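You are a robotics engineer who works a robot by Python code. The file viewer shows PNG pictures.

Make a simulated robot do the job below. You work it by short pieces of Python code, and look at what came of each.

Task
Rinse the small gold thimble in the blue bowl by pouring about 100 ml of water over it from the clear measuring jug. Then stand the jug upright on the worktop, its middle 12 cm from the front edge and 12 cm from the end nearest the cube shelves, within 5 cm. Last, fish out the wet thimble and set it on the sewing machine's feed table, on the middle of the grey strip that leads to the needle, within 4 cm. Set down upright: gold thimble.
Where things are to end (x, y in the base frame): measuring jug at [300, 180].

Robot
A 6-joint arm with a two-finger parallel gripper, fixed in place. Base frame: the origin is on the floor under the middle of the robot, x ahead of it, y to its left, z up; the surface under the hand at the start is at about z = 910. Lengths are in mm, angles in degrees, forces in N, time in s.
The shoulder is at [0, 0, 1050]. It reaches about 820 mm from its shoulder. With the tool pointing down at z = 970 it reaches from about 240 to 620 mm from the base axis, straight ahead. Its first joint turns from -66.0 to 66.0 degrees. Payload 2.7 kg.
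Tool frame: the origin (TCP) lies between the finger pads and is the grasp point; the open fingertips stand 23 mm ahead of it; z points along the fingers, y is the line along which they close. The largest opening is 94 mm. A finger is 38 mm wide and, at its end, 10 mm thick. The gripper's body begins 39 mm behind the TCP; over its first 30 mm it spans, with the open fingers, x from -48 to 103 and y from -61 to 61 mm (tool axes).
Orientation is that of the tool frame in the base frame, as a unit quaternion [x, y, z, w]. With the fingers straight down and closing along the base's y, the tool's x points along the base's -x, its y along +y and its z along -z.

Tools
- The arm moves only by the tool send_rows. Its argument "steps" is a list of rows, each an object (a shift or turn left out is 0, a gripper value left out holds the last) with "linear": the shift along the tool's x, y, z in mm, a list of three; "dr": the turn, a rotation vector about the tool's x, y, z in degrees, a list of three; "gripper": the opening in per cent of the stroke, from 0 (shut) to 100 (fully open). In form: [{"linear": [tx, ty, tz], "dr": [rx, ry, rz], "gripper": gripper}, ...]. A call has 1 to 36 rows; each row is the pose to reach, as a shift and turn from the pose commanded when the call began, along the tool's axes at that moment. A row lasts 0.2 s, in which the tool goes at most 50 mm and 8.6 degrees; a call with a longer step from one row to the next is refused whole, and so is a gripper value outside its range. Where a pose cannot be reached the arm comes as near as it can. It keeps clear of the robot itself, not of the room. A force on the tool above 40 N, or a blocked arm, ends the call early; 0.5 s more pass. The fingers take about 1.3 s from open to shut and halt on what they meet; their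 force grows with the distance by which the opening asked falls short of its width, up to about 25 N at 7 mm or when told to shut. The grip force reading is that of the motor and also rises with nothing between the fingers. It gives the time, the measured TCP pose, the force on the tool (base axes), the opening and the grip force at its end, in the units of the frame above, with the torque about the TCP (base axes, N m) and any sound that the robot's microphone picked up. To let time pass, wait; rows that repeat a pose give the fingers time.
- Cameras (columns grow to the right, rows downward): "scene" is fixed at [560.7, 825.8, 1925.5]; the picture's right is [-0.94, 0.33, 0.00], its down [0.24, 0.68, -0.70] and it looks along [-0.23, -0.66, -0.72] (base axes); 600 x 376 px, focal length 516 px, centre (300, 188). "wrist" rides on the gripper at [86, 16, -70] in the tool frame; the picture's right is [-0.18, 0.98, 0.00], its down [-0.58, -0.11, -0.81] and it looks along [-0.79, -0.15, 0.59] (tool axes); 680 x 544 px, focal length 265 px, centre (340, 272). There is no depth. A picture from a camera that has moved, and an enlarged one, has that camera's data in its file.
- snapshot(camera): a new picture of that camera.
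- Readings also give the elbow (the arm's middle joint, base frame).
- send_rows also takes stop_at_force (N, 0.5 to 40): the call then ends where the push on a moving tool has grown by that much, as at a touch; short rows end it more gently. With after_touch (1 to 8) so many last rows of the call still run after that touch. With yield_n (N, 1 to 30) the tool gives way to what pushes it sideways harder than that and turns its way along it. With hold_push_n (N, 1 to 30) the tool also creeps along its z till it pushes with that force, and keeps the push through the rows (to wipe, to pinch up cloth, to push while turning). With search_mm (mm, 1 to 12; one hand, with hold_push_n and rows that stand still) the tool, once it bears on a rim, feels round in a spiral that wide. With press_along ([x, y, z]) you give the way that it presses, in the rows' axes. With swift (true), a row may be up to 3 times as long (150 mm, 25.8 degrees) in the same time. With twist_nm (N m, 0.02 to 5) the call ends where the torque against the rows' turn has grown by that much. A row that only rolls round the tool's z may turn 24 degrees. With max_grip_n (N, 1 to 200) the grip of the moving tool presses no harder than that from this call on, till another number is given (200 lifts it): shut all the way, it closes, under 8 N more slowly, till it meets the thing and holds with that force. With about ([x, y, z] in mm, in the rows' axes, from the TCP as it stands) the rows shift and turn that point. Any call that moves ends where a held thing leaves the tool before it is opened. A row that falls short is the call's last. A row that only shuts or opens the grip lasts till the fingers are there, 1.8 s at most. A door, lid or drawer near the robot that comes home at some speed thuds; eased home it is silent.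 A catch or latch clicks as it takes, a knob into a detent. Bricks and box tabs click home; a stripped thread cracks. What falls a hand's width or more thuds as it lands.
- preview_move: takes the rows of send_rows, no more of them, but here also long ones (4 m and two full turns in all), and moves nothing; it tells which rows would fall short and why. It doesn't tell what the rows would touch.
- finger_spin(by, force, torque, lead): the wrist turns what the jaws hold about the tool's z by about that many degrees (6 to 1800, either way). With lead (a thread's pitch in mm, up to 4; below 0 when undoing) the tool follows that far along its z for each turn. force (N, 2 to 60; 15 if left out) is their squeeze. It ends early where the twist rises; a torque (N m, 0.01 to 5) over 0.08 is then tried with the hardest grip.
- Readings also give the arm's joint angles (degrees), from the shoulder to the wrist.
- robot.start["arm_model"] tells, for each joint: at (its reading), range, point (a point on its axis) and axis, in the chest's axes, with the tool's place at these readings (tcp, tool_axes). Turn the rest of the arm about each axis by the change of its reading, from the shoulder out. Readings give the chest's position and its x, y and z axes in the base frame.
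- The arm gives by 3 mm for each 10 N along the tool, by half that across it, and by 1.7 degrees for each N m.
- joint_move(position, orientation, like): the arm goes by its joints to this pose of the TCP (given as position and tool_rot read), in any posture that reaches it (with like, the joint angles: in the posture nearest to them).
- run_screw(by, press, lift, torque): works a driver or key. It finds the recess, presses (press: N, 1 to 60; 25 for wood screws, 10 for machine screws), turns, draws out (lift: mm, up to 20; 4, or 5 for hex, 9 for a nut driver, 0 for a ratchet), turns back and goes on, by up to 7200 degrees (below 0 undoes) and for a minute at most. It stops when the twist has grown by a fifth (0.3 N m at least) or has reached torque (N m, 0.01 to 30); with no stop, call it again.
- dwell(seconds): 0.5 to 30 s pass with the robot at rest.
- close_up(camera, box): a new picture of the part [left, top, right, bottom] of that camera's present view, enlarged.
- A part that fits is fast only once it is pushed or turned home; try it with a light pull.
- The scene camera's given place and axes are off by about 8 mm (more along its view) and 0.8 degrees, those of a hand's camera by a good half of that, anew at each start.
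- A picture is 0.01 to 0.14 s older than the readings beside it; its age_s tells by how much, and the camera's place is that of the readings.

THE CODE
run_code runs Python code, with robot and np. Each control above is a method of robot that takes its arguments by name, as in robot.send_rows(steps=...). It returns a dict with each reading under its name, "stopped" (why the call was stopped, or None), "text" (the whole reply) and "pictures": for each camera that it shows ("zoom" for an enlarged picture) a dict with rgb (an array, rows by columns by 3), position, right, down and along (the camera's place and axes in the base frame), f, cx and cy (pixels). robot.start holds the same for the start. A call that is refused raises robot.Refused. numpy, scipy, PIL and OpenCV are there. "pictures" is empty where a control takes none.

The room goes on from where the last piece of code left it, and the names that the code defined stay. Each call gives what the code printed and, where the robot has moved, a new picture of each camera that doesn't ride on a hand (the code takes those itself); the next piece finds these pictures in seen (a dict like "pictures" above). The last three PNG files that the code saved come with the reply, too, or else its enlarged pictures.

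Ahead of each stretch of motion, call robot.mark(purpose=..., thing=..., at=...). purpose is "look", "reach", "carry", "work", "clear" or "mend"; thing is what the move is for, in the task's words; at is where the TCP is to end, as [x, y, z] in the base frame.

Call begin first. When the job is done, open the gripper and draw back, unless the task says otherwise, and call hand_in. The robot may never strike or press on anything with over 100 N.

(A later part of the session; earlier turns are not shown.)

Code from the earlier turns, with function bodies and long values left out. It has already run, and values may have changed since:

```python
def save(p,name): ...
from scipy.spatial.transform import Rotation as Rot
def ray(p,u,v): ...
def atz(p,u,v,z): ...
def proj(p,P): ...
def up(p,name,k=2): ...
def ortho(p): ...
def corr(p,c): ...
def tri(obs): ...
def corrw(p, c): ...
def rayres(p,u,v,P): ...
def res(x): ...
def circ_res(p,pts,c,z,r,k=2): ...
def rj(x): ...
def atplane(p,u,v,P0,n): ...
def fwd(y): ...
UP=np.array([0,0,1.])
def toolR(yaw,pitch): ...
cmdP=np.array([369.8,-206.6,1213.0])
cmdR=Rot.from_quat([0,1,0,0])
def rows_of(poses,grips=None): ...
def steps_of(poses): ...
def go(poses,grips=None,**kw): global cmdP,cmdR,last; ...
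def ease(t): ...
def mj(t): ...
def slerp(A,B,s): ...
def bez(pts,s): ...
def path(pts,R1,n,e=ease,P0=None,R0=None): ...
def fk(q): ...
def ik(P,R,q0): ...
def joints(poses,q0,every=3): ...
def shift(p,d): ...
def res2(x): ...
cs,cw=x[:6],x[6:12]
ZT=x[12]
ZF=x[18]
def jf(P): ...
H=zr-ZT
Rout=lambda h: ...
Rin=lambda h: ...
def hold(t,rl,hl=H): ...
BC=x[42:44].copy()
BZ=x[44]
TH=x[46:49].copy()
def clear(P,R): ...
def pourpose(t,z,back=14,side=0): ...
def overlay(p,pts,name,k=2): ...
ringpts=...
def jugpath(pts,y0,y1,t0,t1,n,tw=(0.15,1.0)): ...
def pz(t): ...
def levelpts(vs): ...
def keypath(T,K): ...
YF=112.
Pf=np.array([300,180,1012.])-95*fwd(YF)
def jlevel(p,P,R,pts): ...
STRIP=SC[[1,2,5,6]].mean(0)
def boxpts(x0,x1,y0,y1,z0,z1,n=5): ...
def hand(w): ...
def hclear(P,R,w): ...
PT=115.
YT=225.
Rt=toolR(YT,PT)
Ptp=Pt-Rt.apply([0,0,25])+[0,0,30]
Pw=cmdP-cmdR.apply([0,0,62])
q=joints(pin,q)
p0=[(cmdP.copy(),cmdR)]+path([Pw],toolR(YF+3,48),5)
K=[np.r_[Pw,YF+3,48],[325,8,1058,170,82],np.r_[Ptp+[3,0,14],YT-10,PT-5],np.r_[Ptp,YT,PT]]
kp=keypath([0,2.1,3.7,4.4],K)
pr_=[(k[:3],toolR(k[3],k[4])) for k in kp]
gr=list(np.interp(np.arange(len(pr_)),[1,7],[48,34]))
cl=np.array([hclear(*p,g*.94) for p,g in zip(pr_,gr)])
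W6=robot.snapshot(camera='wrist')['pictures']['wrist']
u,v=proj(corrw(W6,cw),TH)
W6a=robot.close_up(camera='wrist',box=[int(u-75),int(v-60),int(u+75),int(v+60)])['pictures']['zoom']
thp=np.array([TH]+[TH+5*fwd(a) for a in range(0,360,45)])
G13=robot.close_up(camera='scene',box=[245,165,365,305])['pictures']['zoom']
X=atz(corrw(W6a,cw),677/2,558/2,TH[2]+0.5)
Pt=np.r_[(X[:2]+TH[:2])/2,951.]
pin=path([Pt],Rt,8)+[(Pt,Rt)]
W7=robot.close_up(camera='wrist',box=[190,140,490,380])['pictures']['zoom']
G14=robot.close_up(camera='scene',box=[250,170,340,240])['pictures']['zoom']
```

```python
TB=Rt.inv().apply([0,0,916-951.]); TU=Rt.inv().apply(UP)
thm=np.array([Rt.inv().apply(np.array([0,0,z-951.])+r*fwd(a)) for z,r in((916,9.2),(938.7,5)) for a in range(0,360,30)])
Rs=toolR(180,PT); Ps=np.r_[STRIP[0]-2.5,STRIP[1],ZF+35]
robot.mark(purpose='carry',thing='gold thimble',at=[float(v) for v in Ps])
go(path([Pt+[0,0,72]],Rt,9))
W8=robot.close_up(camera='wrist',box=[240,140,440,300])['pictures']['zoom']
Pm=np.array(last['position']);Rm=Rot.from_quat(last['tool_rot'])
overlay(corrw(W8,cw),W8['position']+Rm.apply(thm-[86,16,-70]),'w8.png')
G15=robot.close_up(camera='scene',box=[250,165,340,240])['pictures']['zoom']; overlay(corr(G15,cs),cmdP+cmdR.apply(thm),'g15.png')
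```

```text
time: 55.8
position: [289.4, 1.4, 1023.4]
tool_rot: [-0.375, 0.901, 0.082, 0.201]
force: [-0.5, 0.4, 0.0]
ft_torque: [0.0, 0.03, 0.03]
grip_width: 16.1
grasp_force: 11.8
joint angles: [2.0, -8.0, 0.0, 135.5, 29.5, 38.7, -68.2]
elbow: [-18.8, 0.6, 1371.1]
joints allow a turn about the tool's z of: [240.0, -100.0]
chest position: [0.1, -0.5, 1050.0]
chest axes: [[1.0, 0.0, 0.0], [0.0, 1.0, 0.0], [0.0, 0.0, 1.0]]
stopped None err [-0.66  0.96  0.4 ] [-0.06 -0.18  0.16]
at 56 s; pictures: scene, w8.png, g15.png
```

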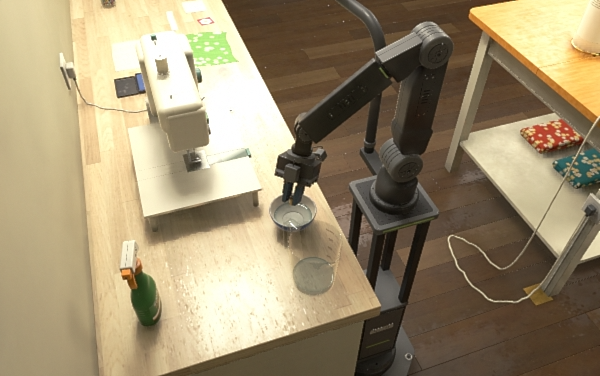

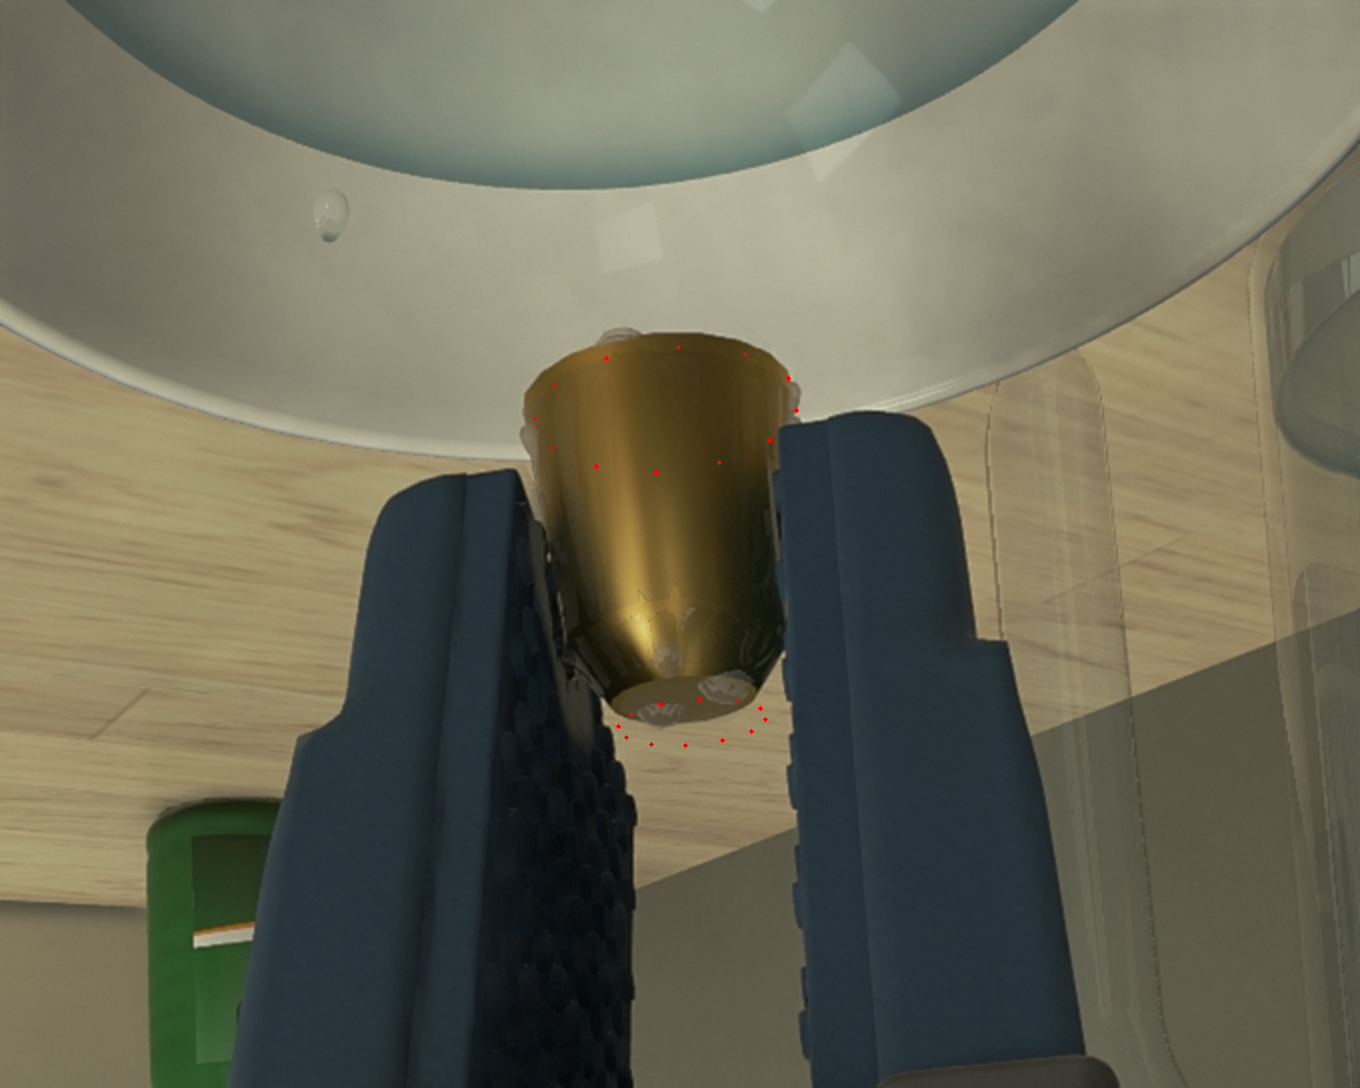

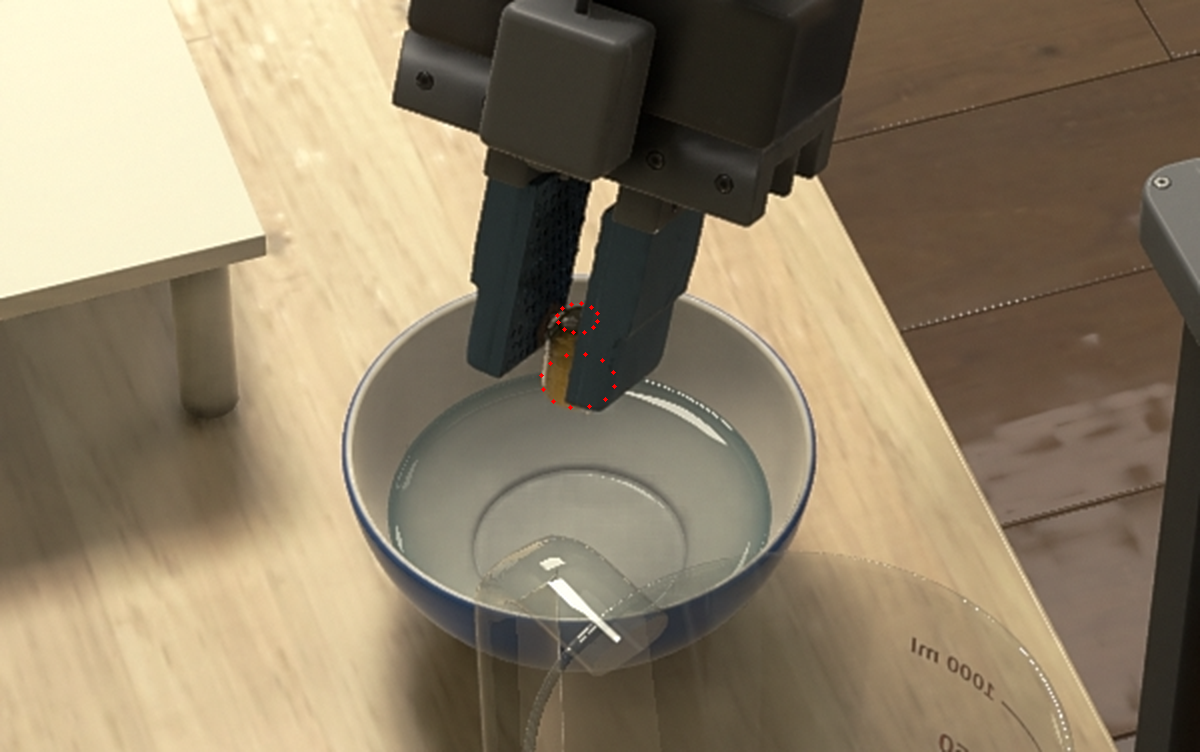

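```python
Ps=np.r_[STRIP[0]-2.5,STRIP[1],ZF+36]
ph=path([(298,-30,1058),(372,-225,1075),Ps+[0,0,7]],Rs,17)
cl=np.array([hclear(*p,17) for p in ph]); print(steps_of(ph),cl.T); q=joints(ph,last['joint angles'],2)
pv=robot.preview_move(steps=rows_of(ph))['text']; print(pv)
assert cl.min()>11 and 'every row' in pv
robot.mark(purpose='carry',thing='gold thimble',at=[float(v) for v in Ps])
go(ph)
W9=robot.close_up(camera='wrist',box=[190,110,490,350])['pictures']['zoom']; up(W9,'w9.png')
G16=robot.close_up(camera='scene',box=[175,100,285,180])['pictures']['zoom']; overlay(corr(G16,cs),np.r_[cmdP+cmdR.apply(thm),[STRIP]],'g16.png')
```

```text
(np.float64(30.602219149008146), np.float64(3.9660085487482237)) [[ 46.3  45.9  45.1  45.1  48.7  54.   59.8  73.9  94.4 116.7 137.2 151.5
  156.5 158.3 155.  151.8 150.5]
 [ 58.9  61.   66.1  75.5  89.3 109.3 132.  155.4 181.1 206.3 228.5 244.9
  255.3 260.6 262.8 263.2 263.1]
 [ 78.9  76.6  72.1  64.9  56.3  49.8  49.1  47.8  46.8  45.7  42.7  37.9
   31.9  25.5  19.7  15.6  14.1]
 [180.8 178.2 172.4 161.6 145.6 125.4 102.8  81.6  67.5  53.4  42.9  33.8
   26.5  21.   17.3  15.3  14.6]
 [ 84.9  87.8  92.1  97.4 103.  108.3 112.7 115.7 116.9 115.9 112.9 108.1
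  102.1  95.7  90.   85.9  84.3]]
0 [ 290.   -1. 1024.] [  2.  -8.  -0. 135.  29.  39. -68.] wrist [ 239.  -52. 1180.]
2 [ 293.  -10. 1031.] [  4.  -9.   0. 135.  28.  39. -65.] wrist [ 239.  -58. 1187.]
4 [ 303.  -37. 1042.] [  8.  -8.  -0. 132.  27.  41. -62.] wrist [ 244.  -79. 1198.]
6 [ 320.  -83. 1052.] [ 16.  -4.  -0. 126.  26.  42. -61.] wrist [ 256. -117. 1208.]
8 [ 344. -138. 1056.] [ 23.   2.   0. 119.  25.  43. -59.] wrist [ 276. -164. 1212.]
10 [ 367. -187. 1052.] [ 27.   9.  -0. 112.  24.  43. -55.] wrist [ 296. -204. 1208.]
12 [ 386. -218. 1041.] [ 29.  14.  -0. 107.  22.  40. -50.] wrist [ 314. -226. 1197.]
14 [ 397. -229. 1029.] [ 29.  17.  -0. 106.  21.  37. -45.] wrist [ 324. -231. 1185.]
16 [ 400. -230. 1023.] [ 29.  18.   0. 106.  20.  36. -43.] wrist [ 327. -230. 1179.]
every row is in reach
time: 59.9
position: [400.1, -229.7, 1024.8]
tool_rot: [-0.001, 0.976, 0.002, 0.217]
force: [-0.6, 0.6, 0.4]
ft_torque: [0.0, -0.04, -0.02]
grip_width: 16.1
grasp_force: 11.7
joint angles: [28.7, 17.7, 0.0, 105.7, 20.4, 36.1, -43.2]
elbow: [108.9, -60.3, 1344.6]
joints allow a turn about the tool's z of: [210.0, -130.0]
chest position: [0.1, -0.5, 1050.0]
chest axes: [[1.0, 0.0, 0.0], [0.0, 1.0, 0.0], [0.0, 0.0, 1.0]]
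stopped None err [0.04 0.39 1.34] [ 0.2  -0.07  0.16]
at 60 s; pictures: scene, w9.png, g16.png
```

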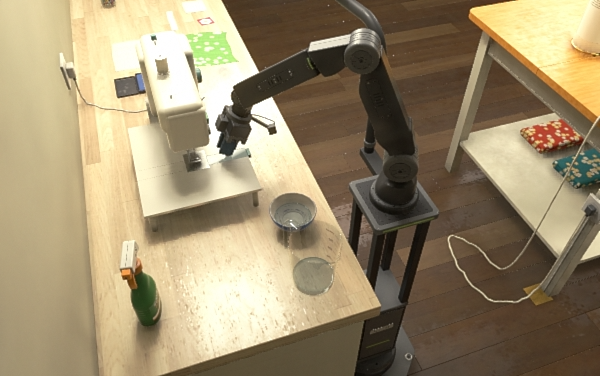

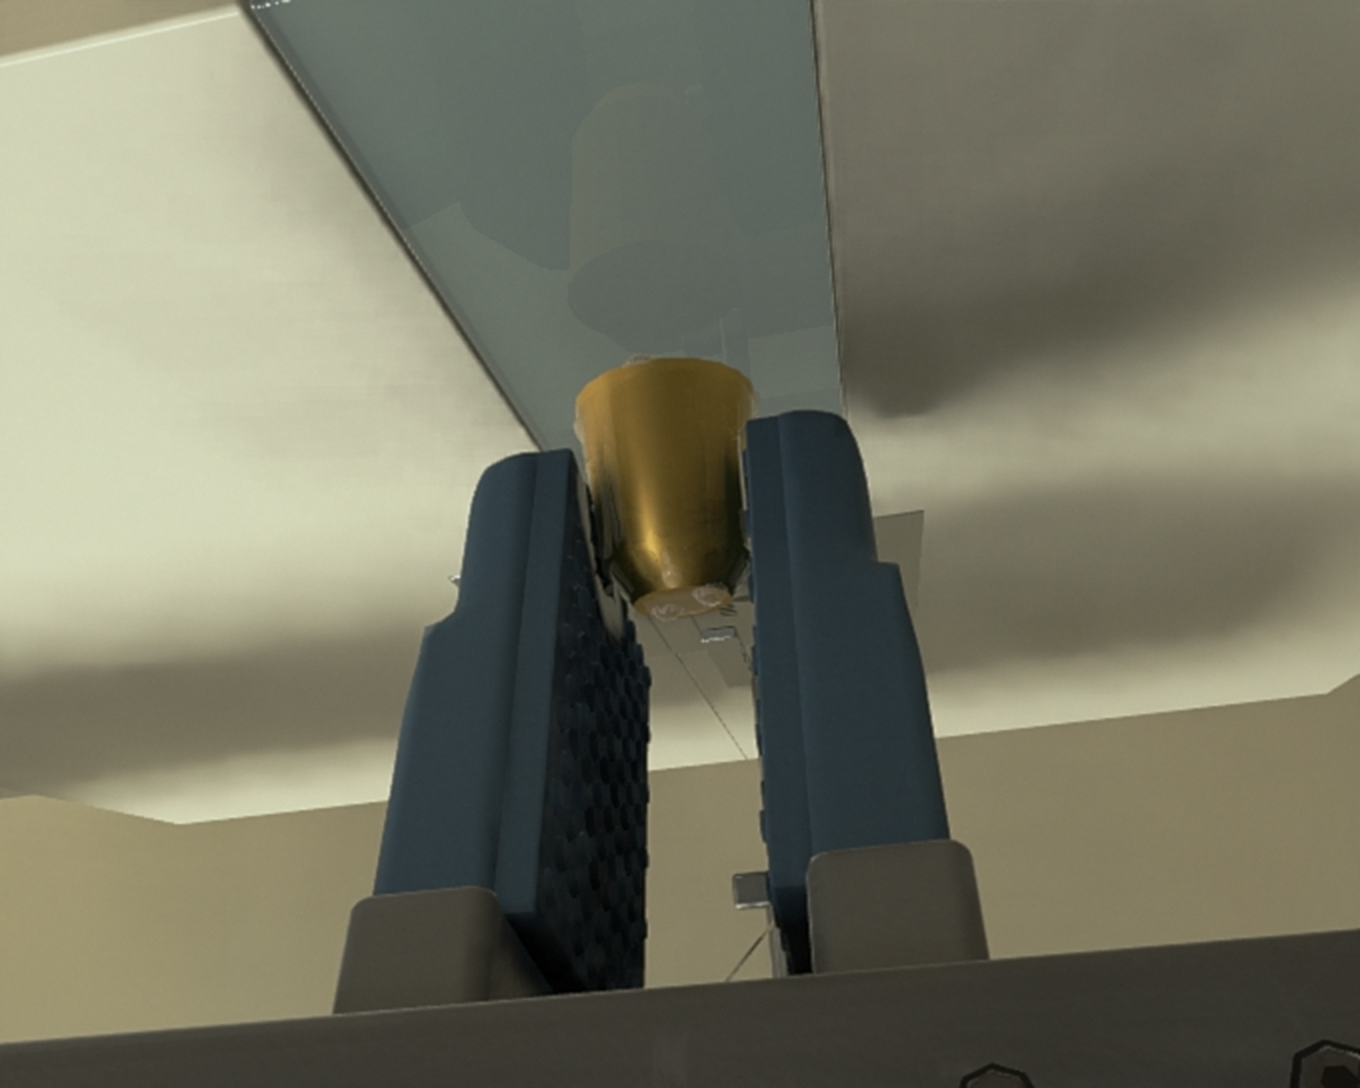

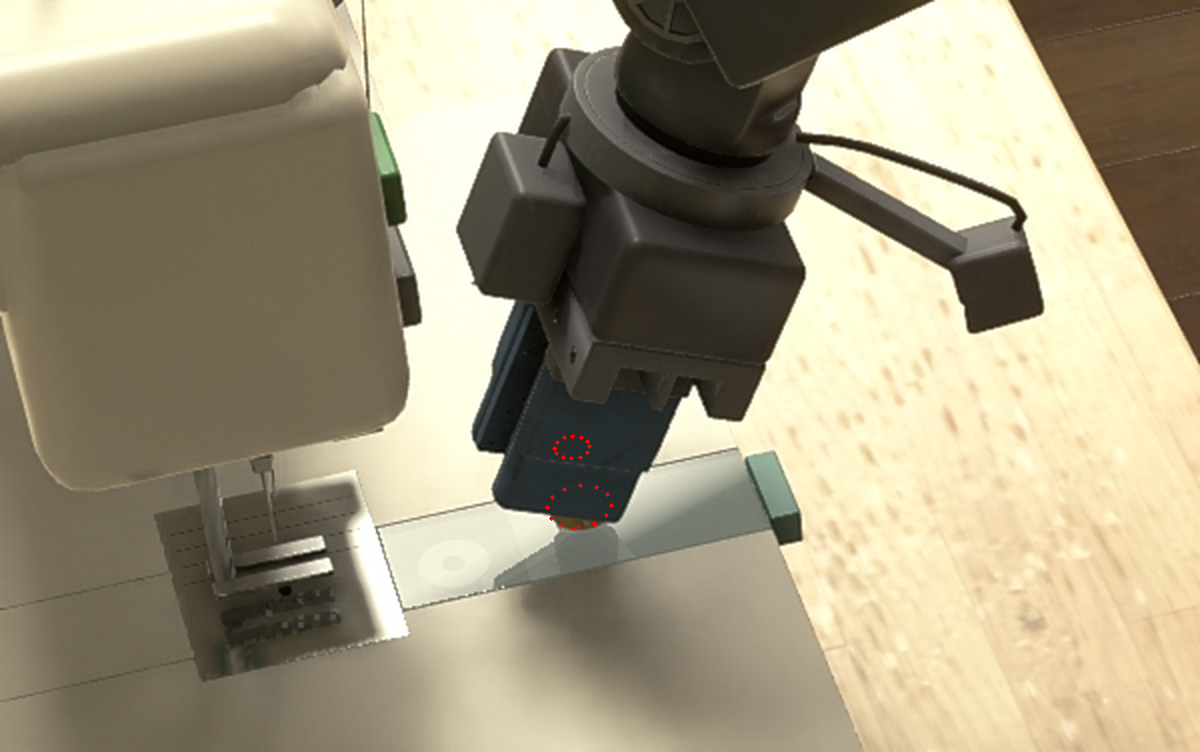

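```python
W9c=corrw(W9,cw); n=np.array([1.,0,0])
A=atplane(W9c,668/2,358/2,[391.5,0,0],n);B=atplane(W9c,655/2,241/2,[391.5,0,0],n); gap=(A[2]-B[2])/2; print(A,B,gap)
d=gap+0.8
P0=cmdP.copy()
go([(P0-[0,0,d*s],Rs) for s in (0.2,0.45,0.65,0.8,0.91,1.0)],stop_at_force=3)
W10=robot.close_up(camera='wrist',box=[240,140,440,300])['pictures']['zoom']; up(W10,'w10.png')
```

```text
[ 391.5  -228.92  987.63] [ 391.5  -229.19  974.74] 6.444423194781734
time: 61.3
position: [400.4, -229.8, 1017.7]
tool_rot: [0.0, 0.976, 0.001, 0.217]
force: [-1.4, -0.2, 1.5]
ft_torque: [-0.01, 0.0, -0.02]
grip_width: 16.1
grasp_force: 11.9
joint angles: [28.7, 18.4, 0.0, 106.0, 21.0, 35.2, -43.9]
elbow: [113.7, -58.2, 1346.1]
joints allow a turn about the tool's z of: [210.0, -130.0]
chest position: [0.1, -0.5, 1050.0]
chest axes: [[1.0, 0.0, 0.0], [0.0, 1.0, 0.0], [0.0, 0.0, 1.0]]
stopped None err [0.34 0.29 1.49] [ 0.11 -0.07  0.02]
at 61 s; pictures: scene, w10.png
```

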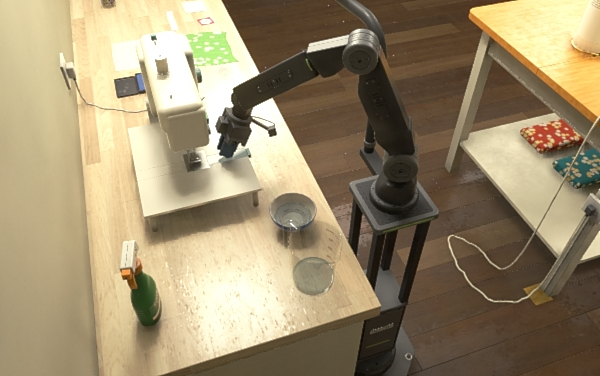

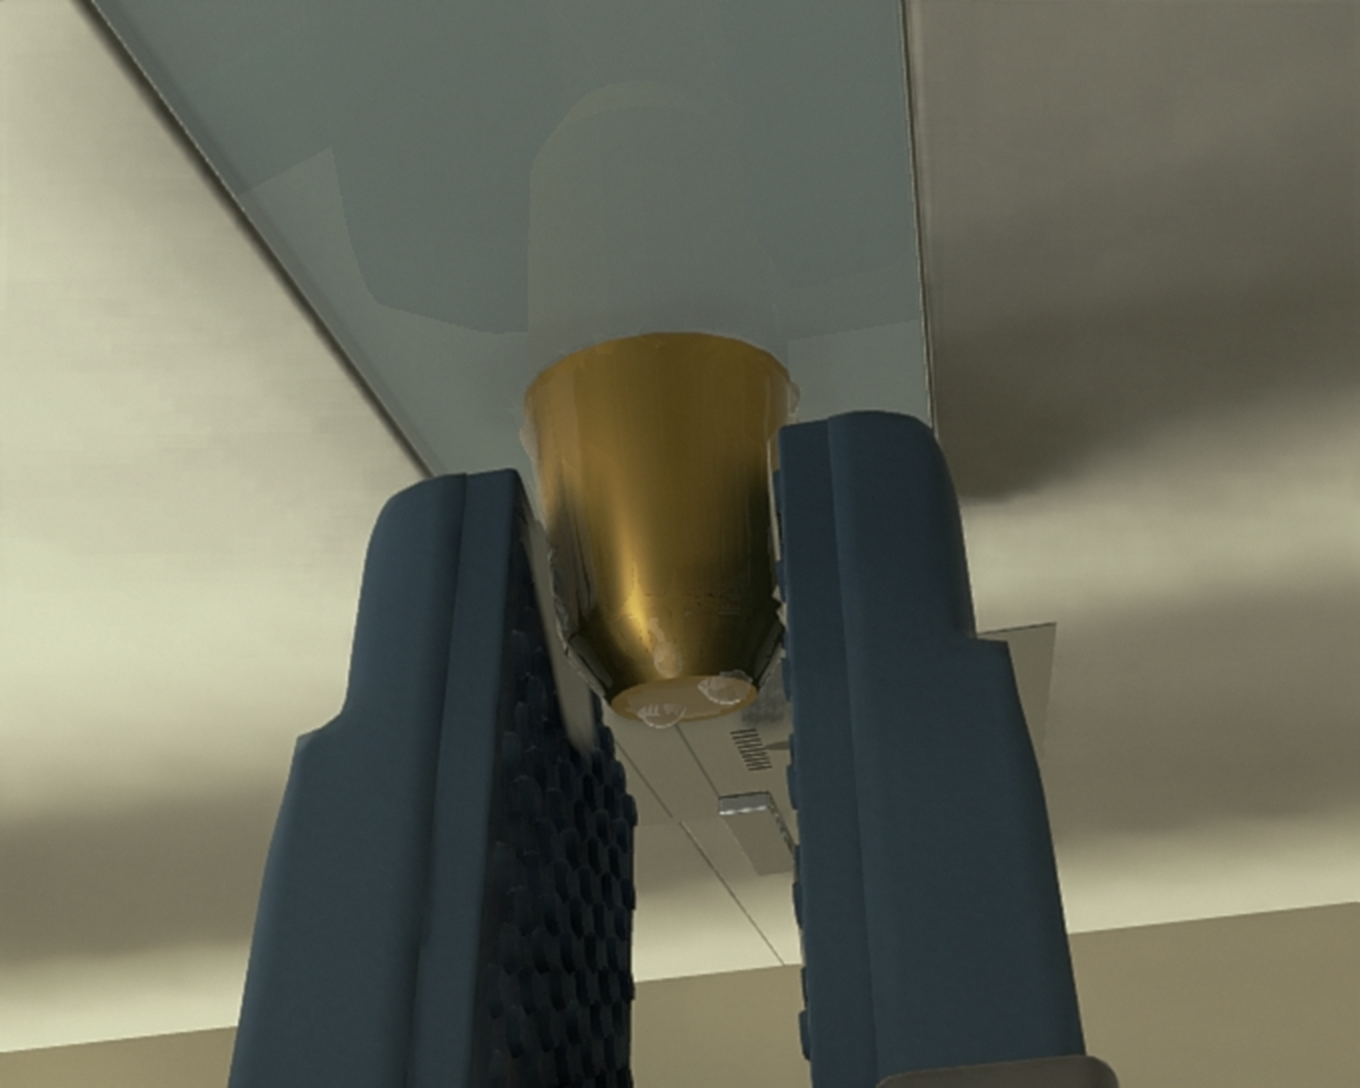

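```python
Pq=cmdP-Rs.apply([0,0,125])+[-10,0,0]
robot.mark(purpose='clear',thing='gold thimble',at=[float(v) for v in Pq])
pq=[(cmdP.copy(),cmdR)]+path([Pq],Rs,8)
go(pq,[45,52,62,74,86,96,100,100,100])
W11=robot.snapshot(camera='wrist')['pictures']['wrist']; up(W11,'w11.png')
G17=robot.close_up(camera='scene',box=[175,125,275,188])['pictures']['zoom']; overlay(corr(G17,cs),np.array([STRIP]),'g17.png')
G18=robot.close_up(camera='scene',box=[200,175,400,320])['pictures']['zoom']
overlay(corr(G18,cs),np.array([np.array([300,180,ZT+h])+Rout(h)*fwd(a) for h in(0,H) for a in range(0,360,20)]+[np.r_[BC,BZ]+59.8*fwd(a) for a in range(0,360,30)]),'g18.png')
```

```text
time: 64.0
position: [337.5, -230.3, 1130.9]
tool_rot: [0.0, 0.976, 0.002, 0.218]
force: [0.6, 0.5, -0.3]
ft_torque: [0.02, 0.01, 0.03]
grip_width: 94.2
grasp_force: 0.0
joint angles: [33.5, 1.8, 0.0, 105.8, 17.4, 52.4, -41.9]
elbow: [32.2, -21.4, 1369.8]
joints allow a turn about the tool's z of: [210.0, -130.0]
chest position: [0.1, -0.5, 1050.0]
chest axes: [[1.0, 0.0, 0.0], [0.0, 1.0, 0.0], [0.0, 0.0, 1.0]]
stopped None err [ 0.27 -0.21  1.4 ] [ 0.22 -0.18  0.05]
at 64 s; pictures: scene, w11.png, g17.png, g18.png
```

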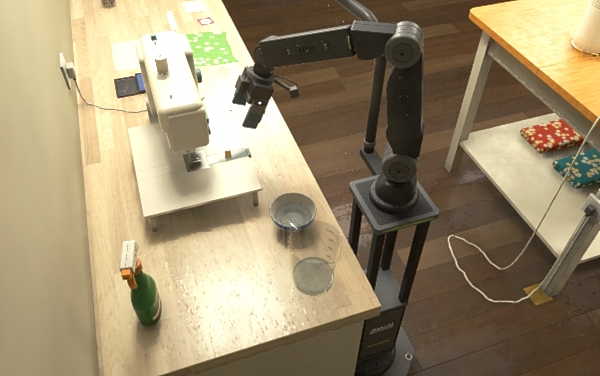

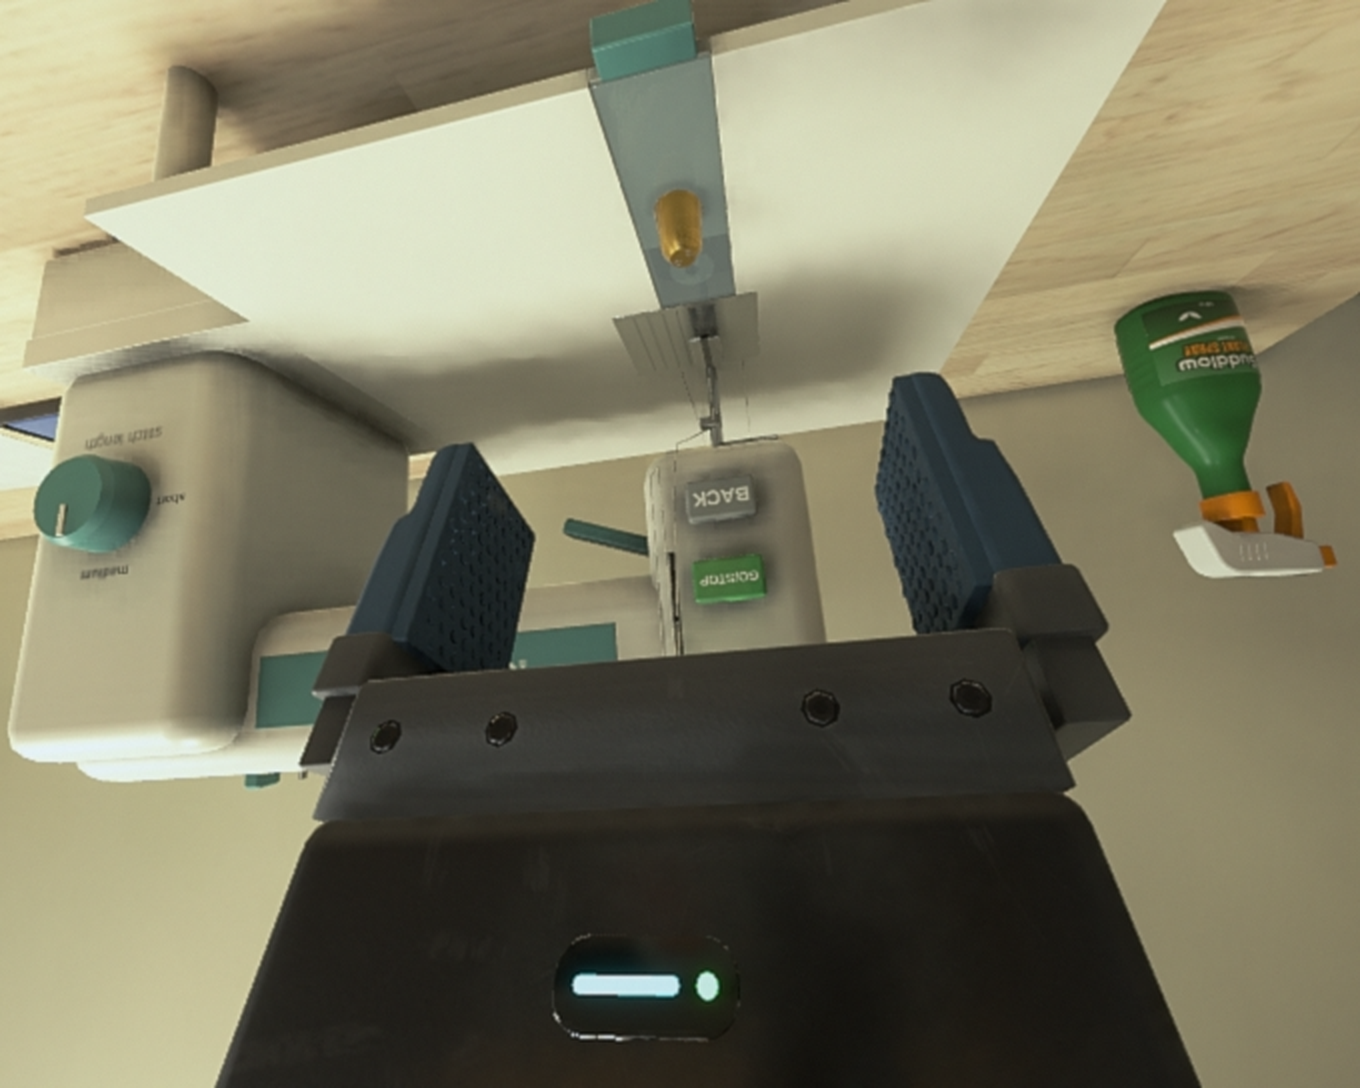

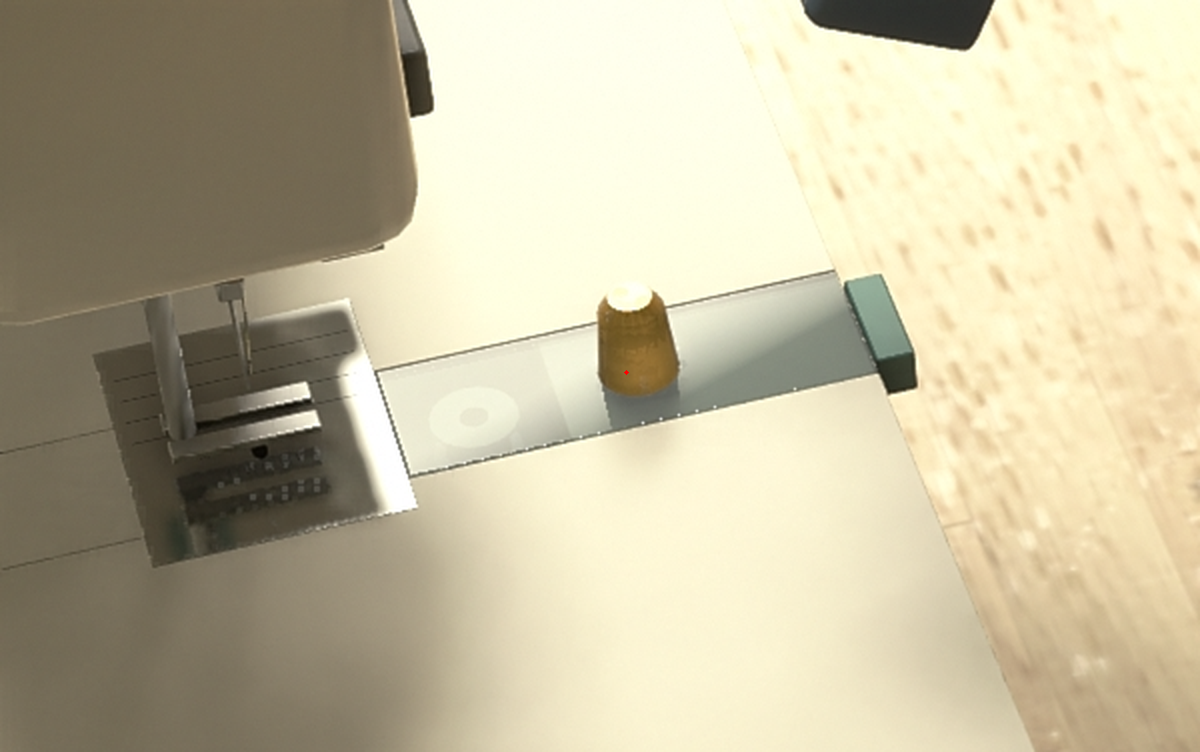

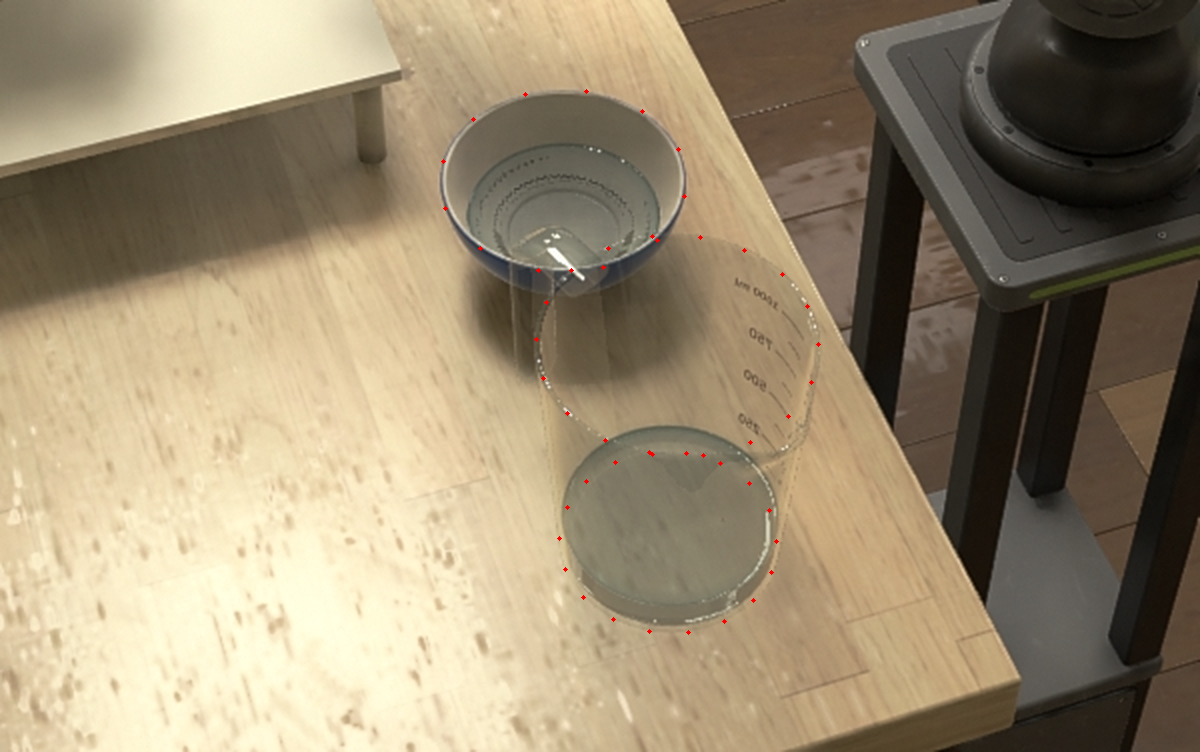

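Request:
hand_in()

```text
Handed in.
```

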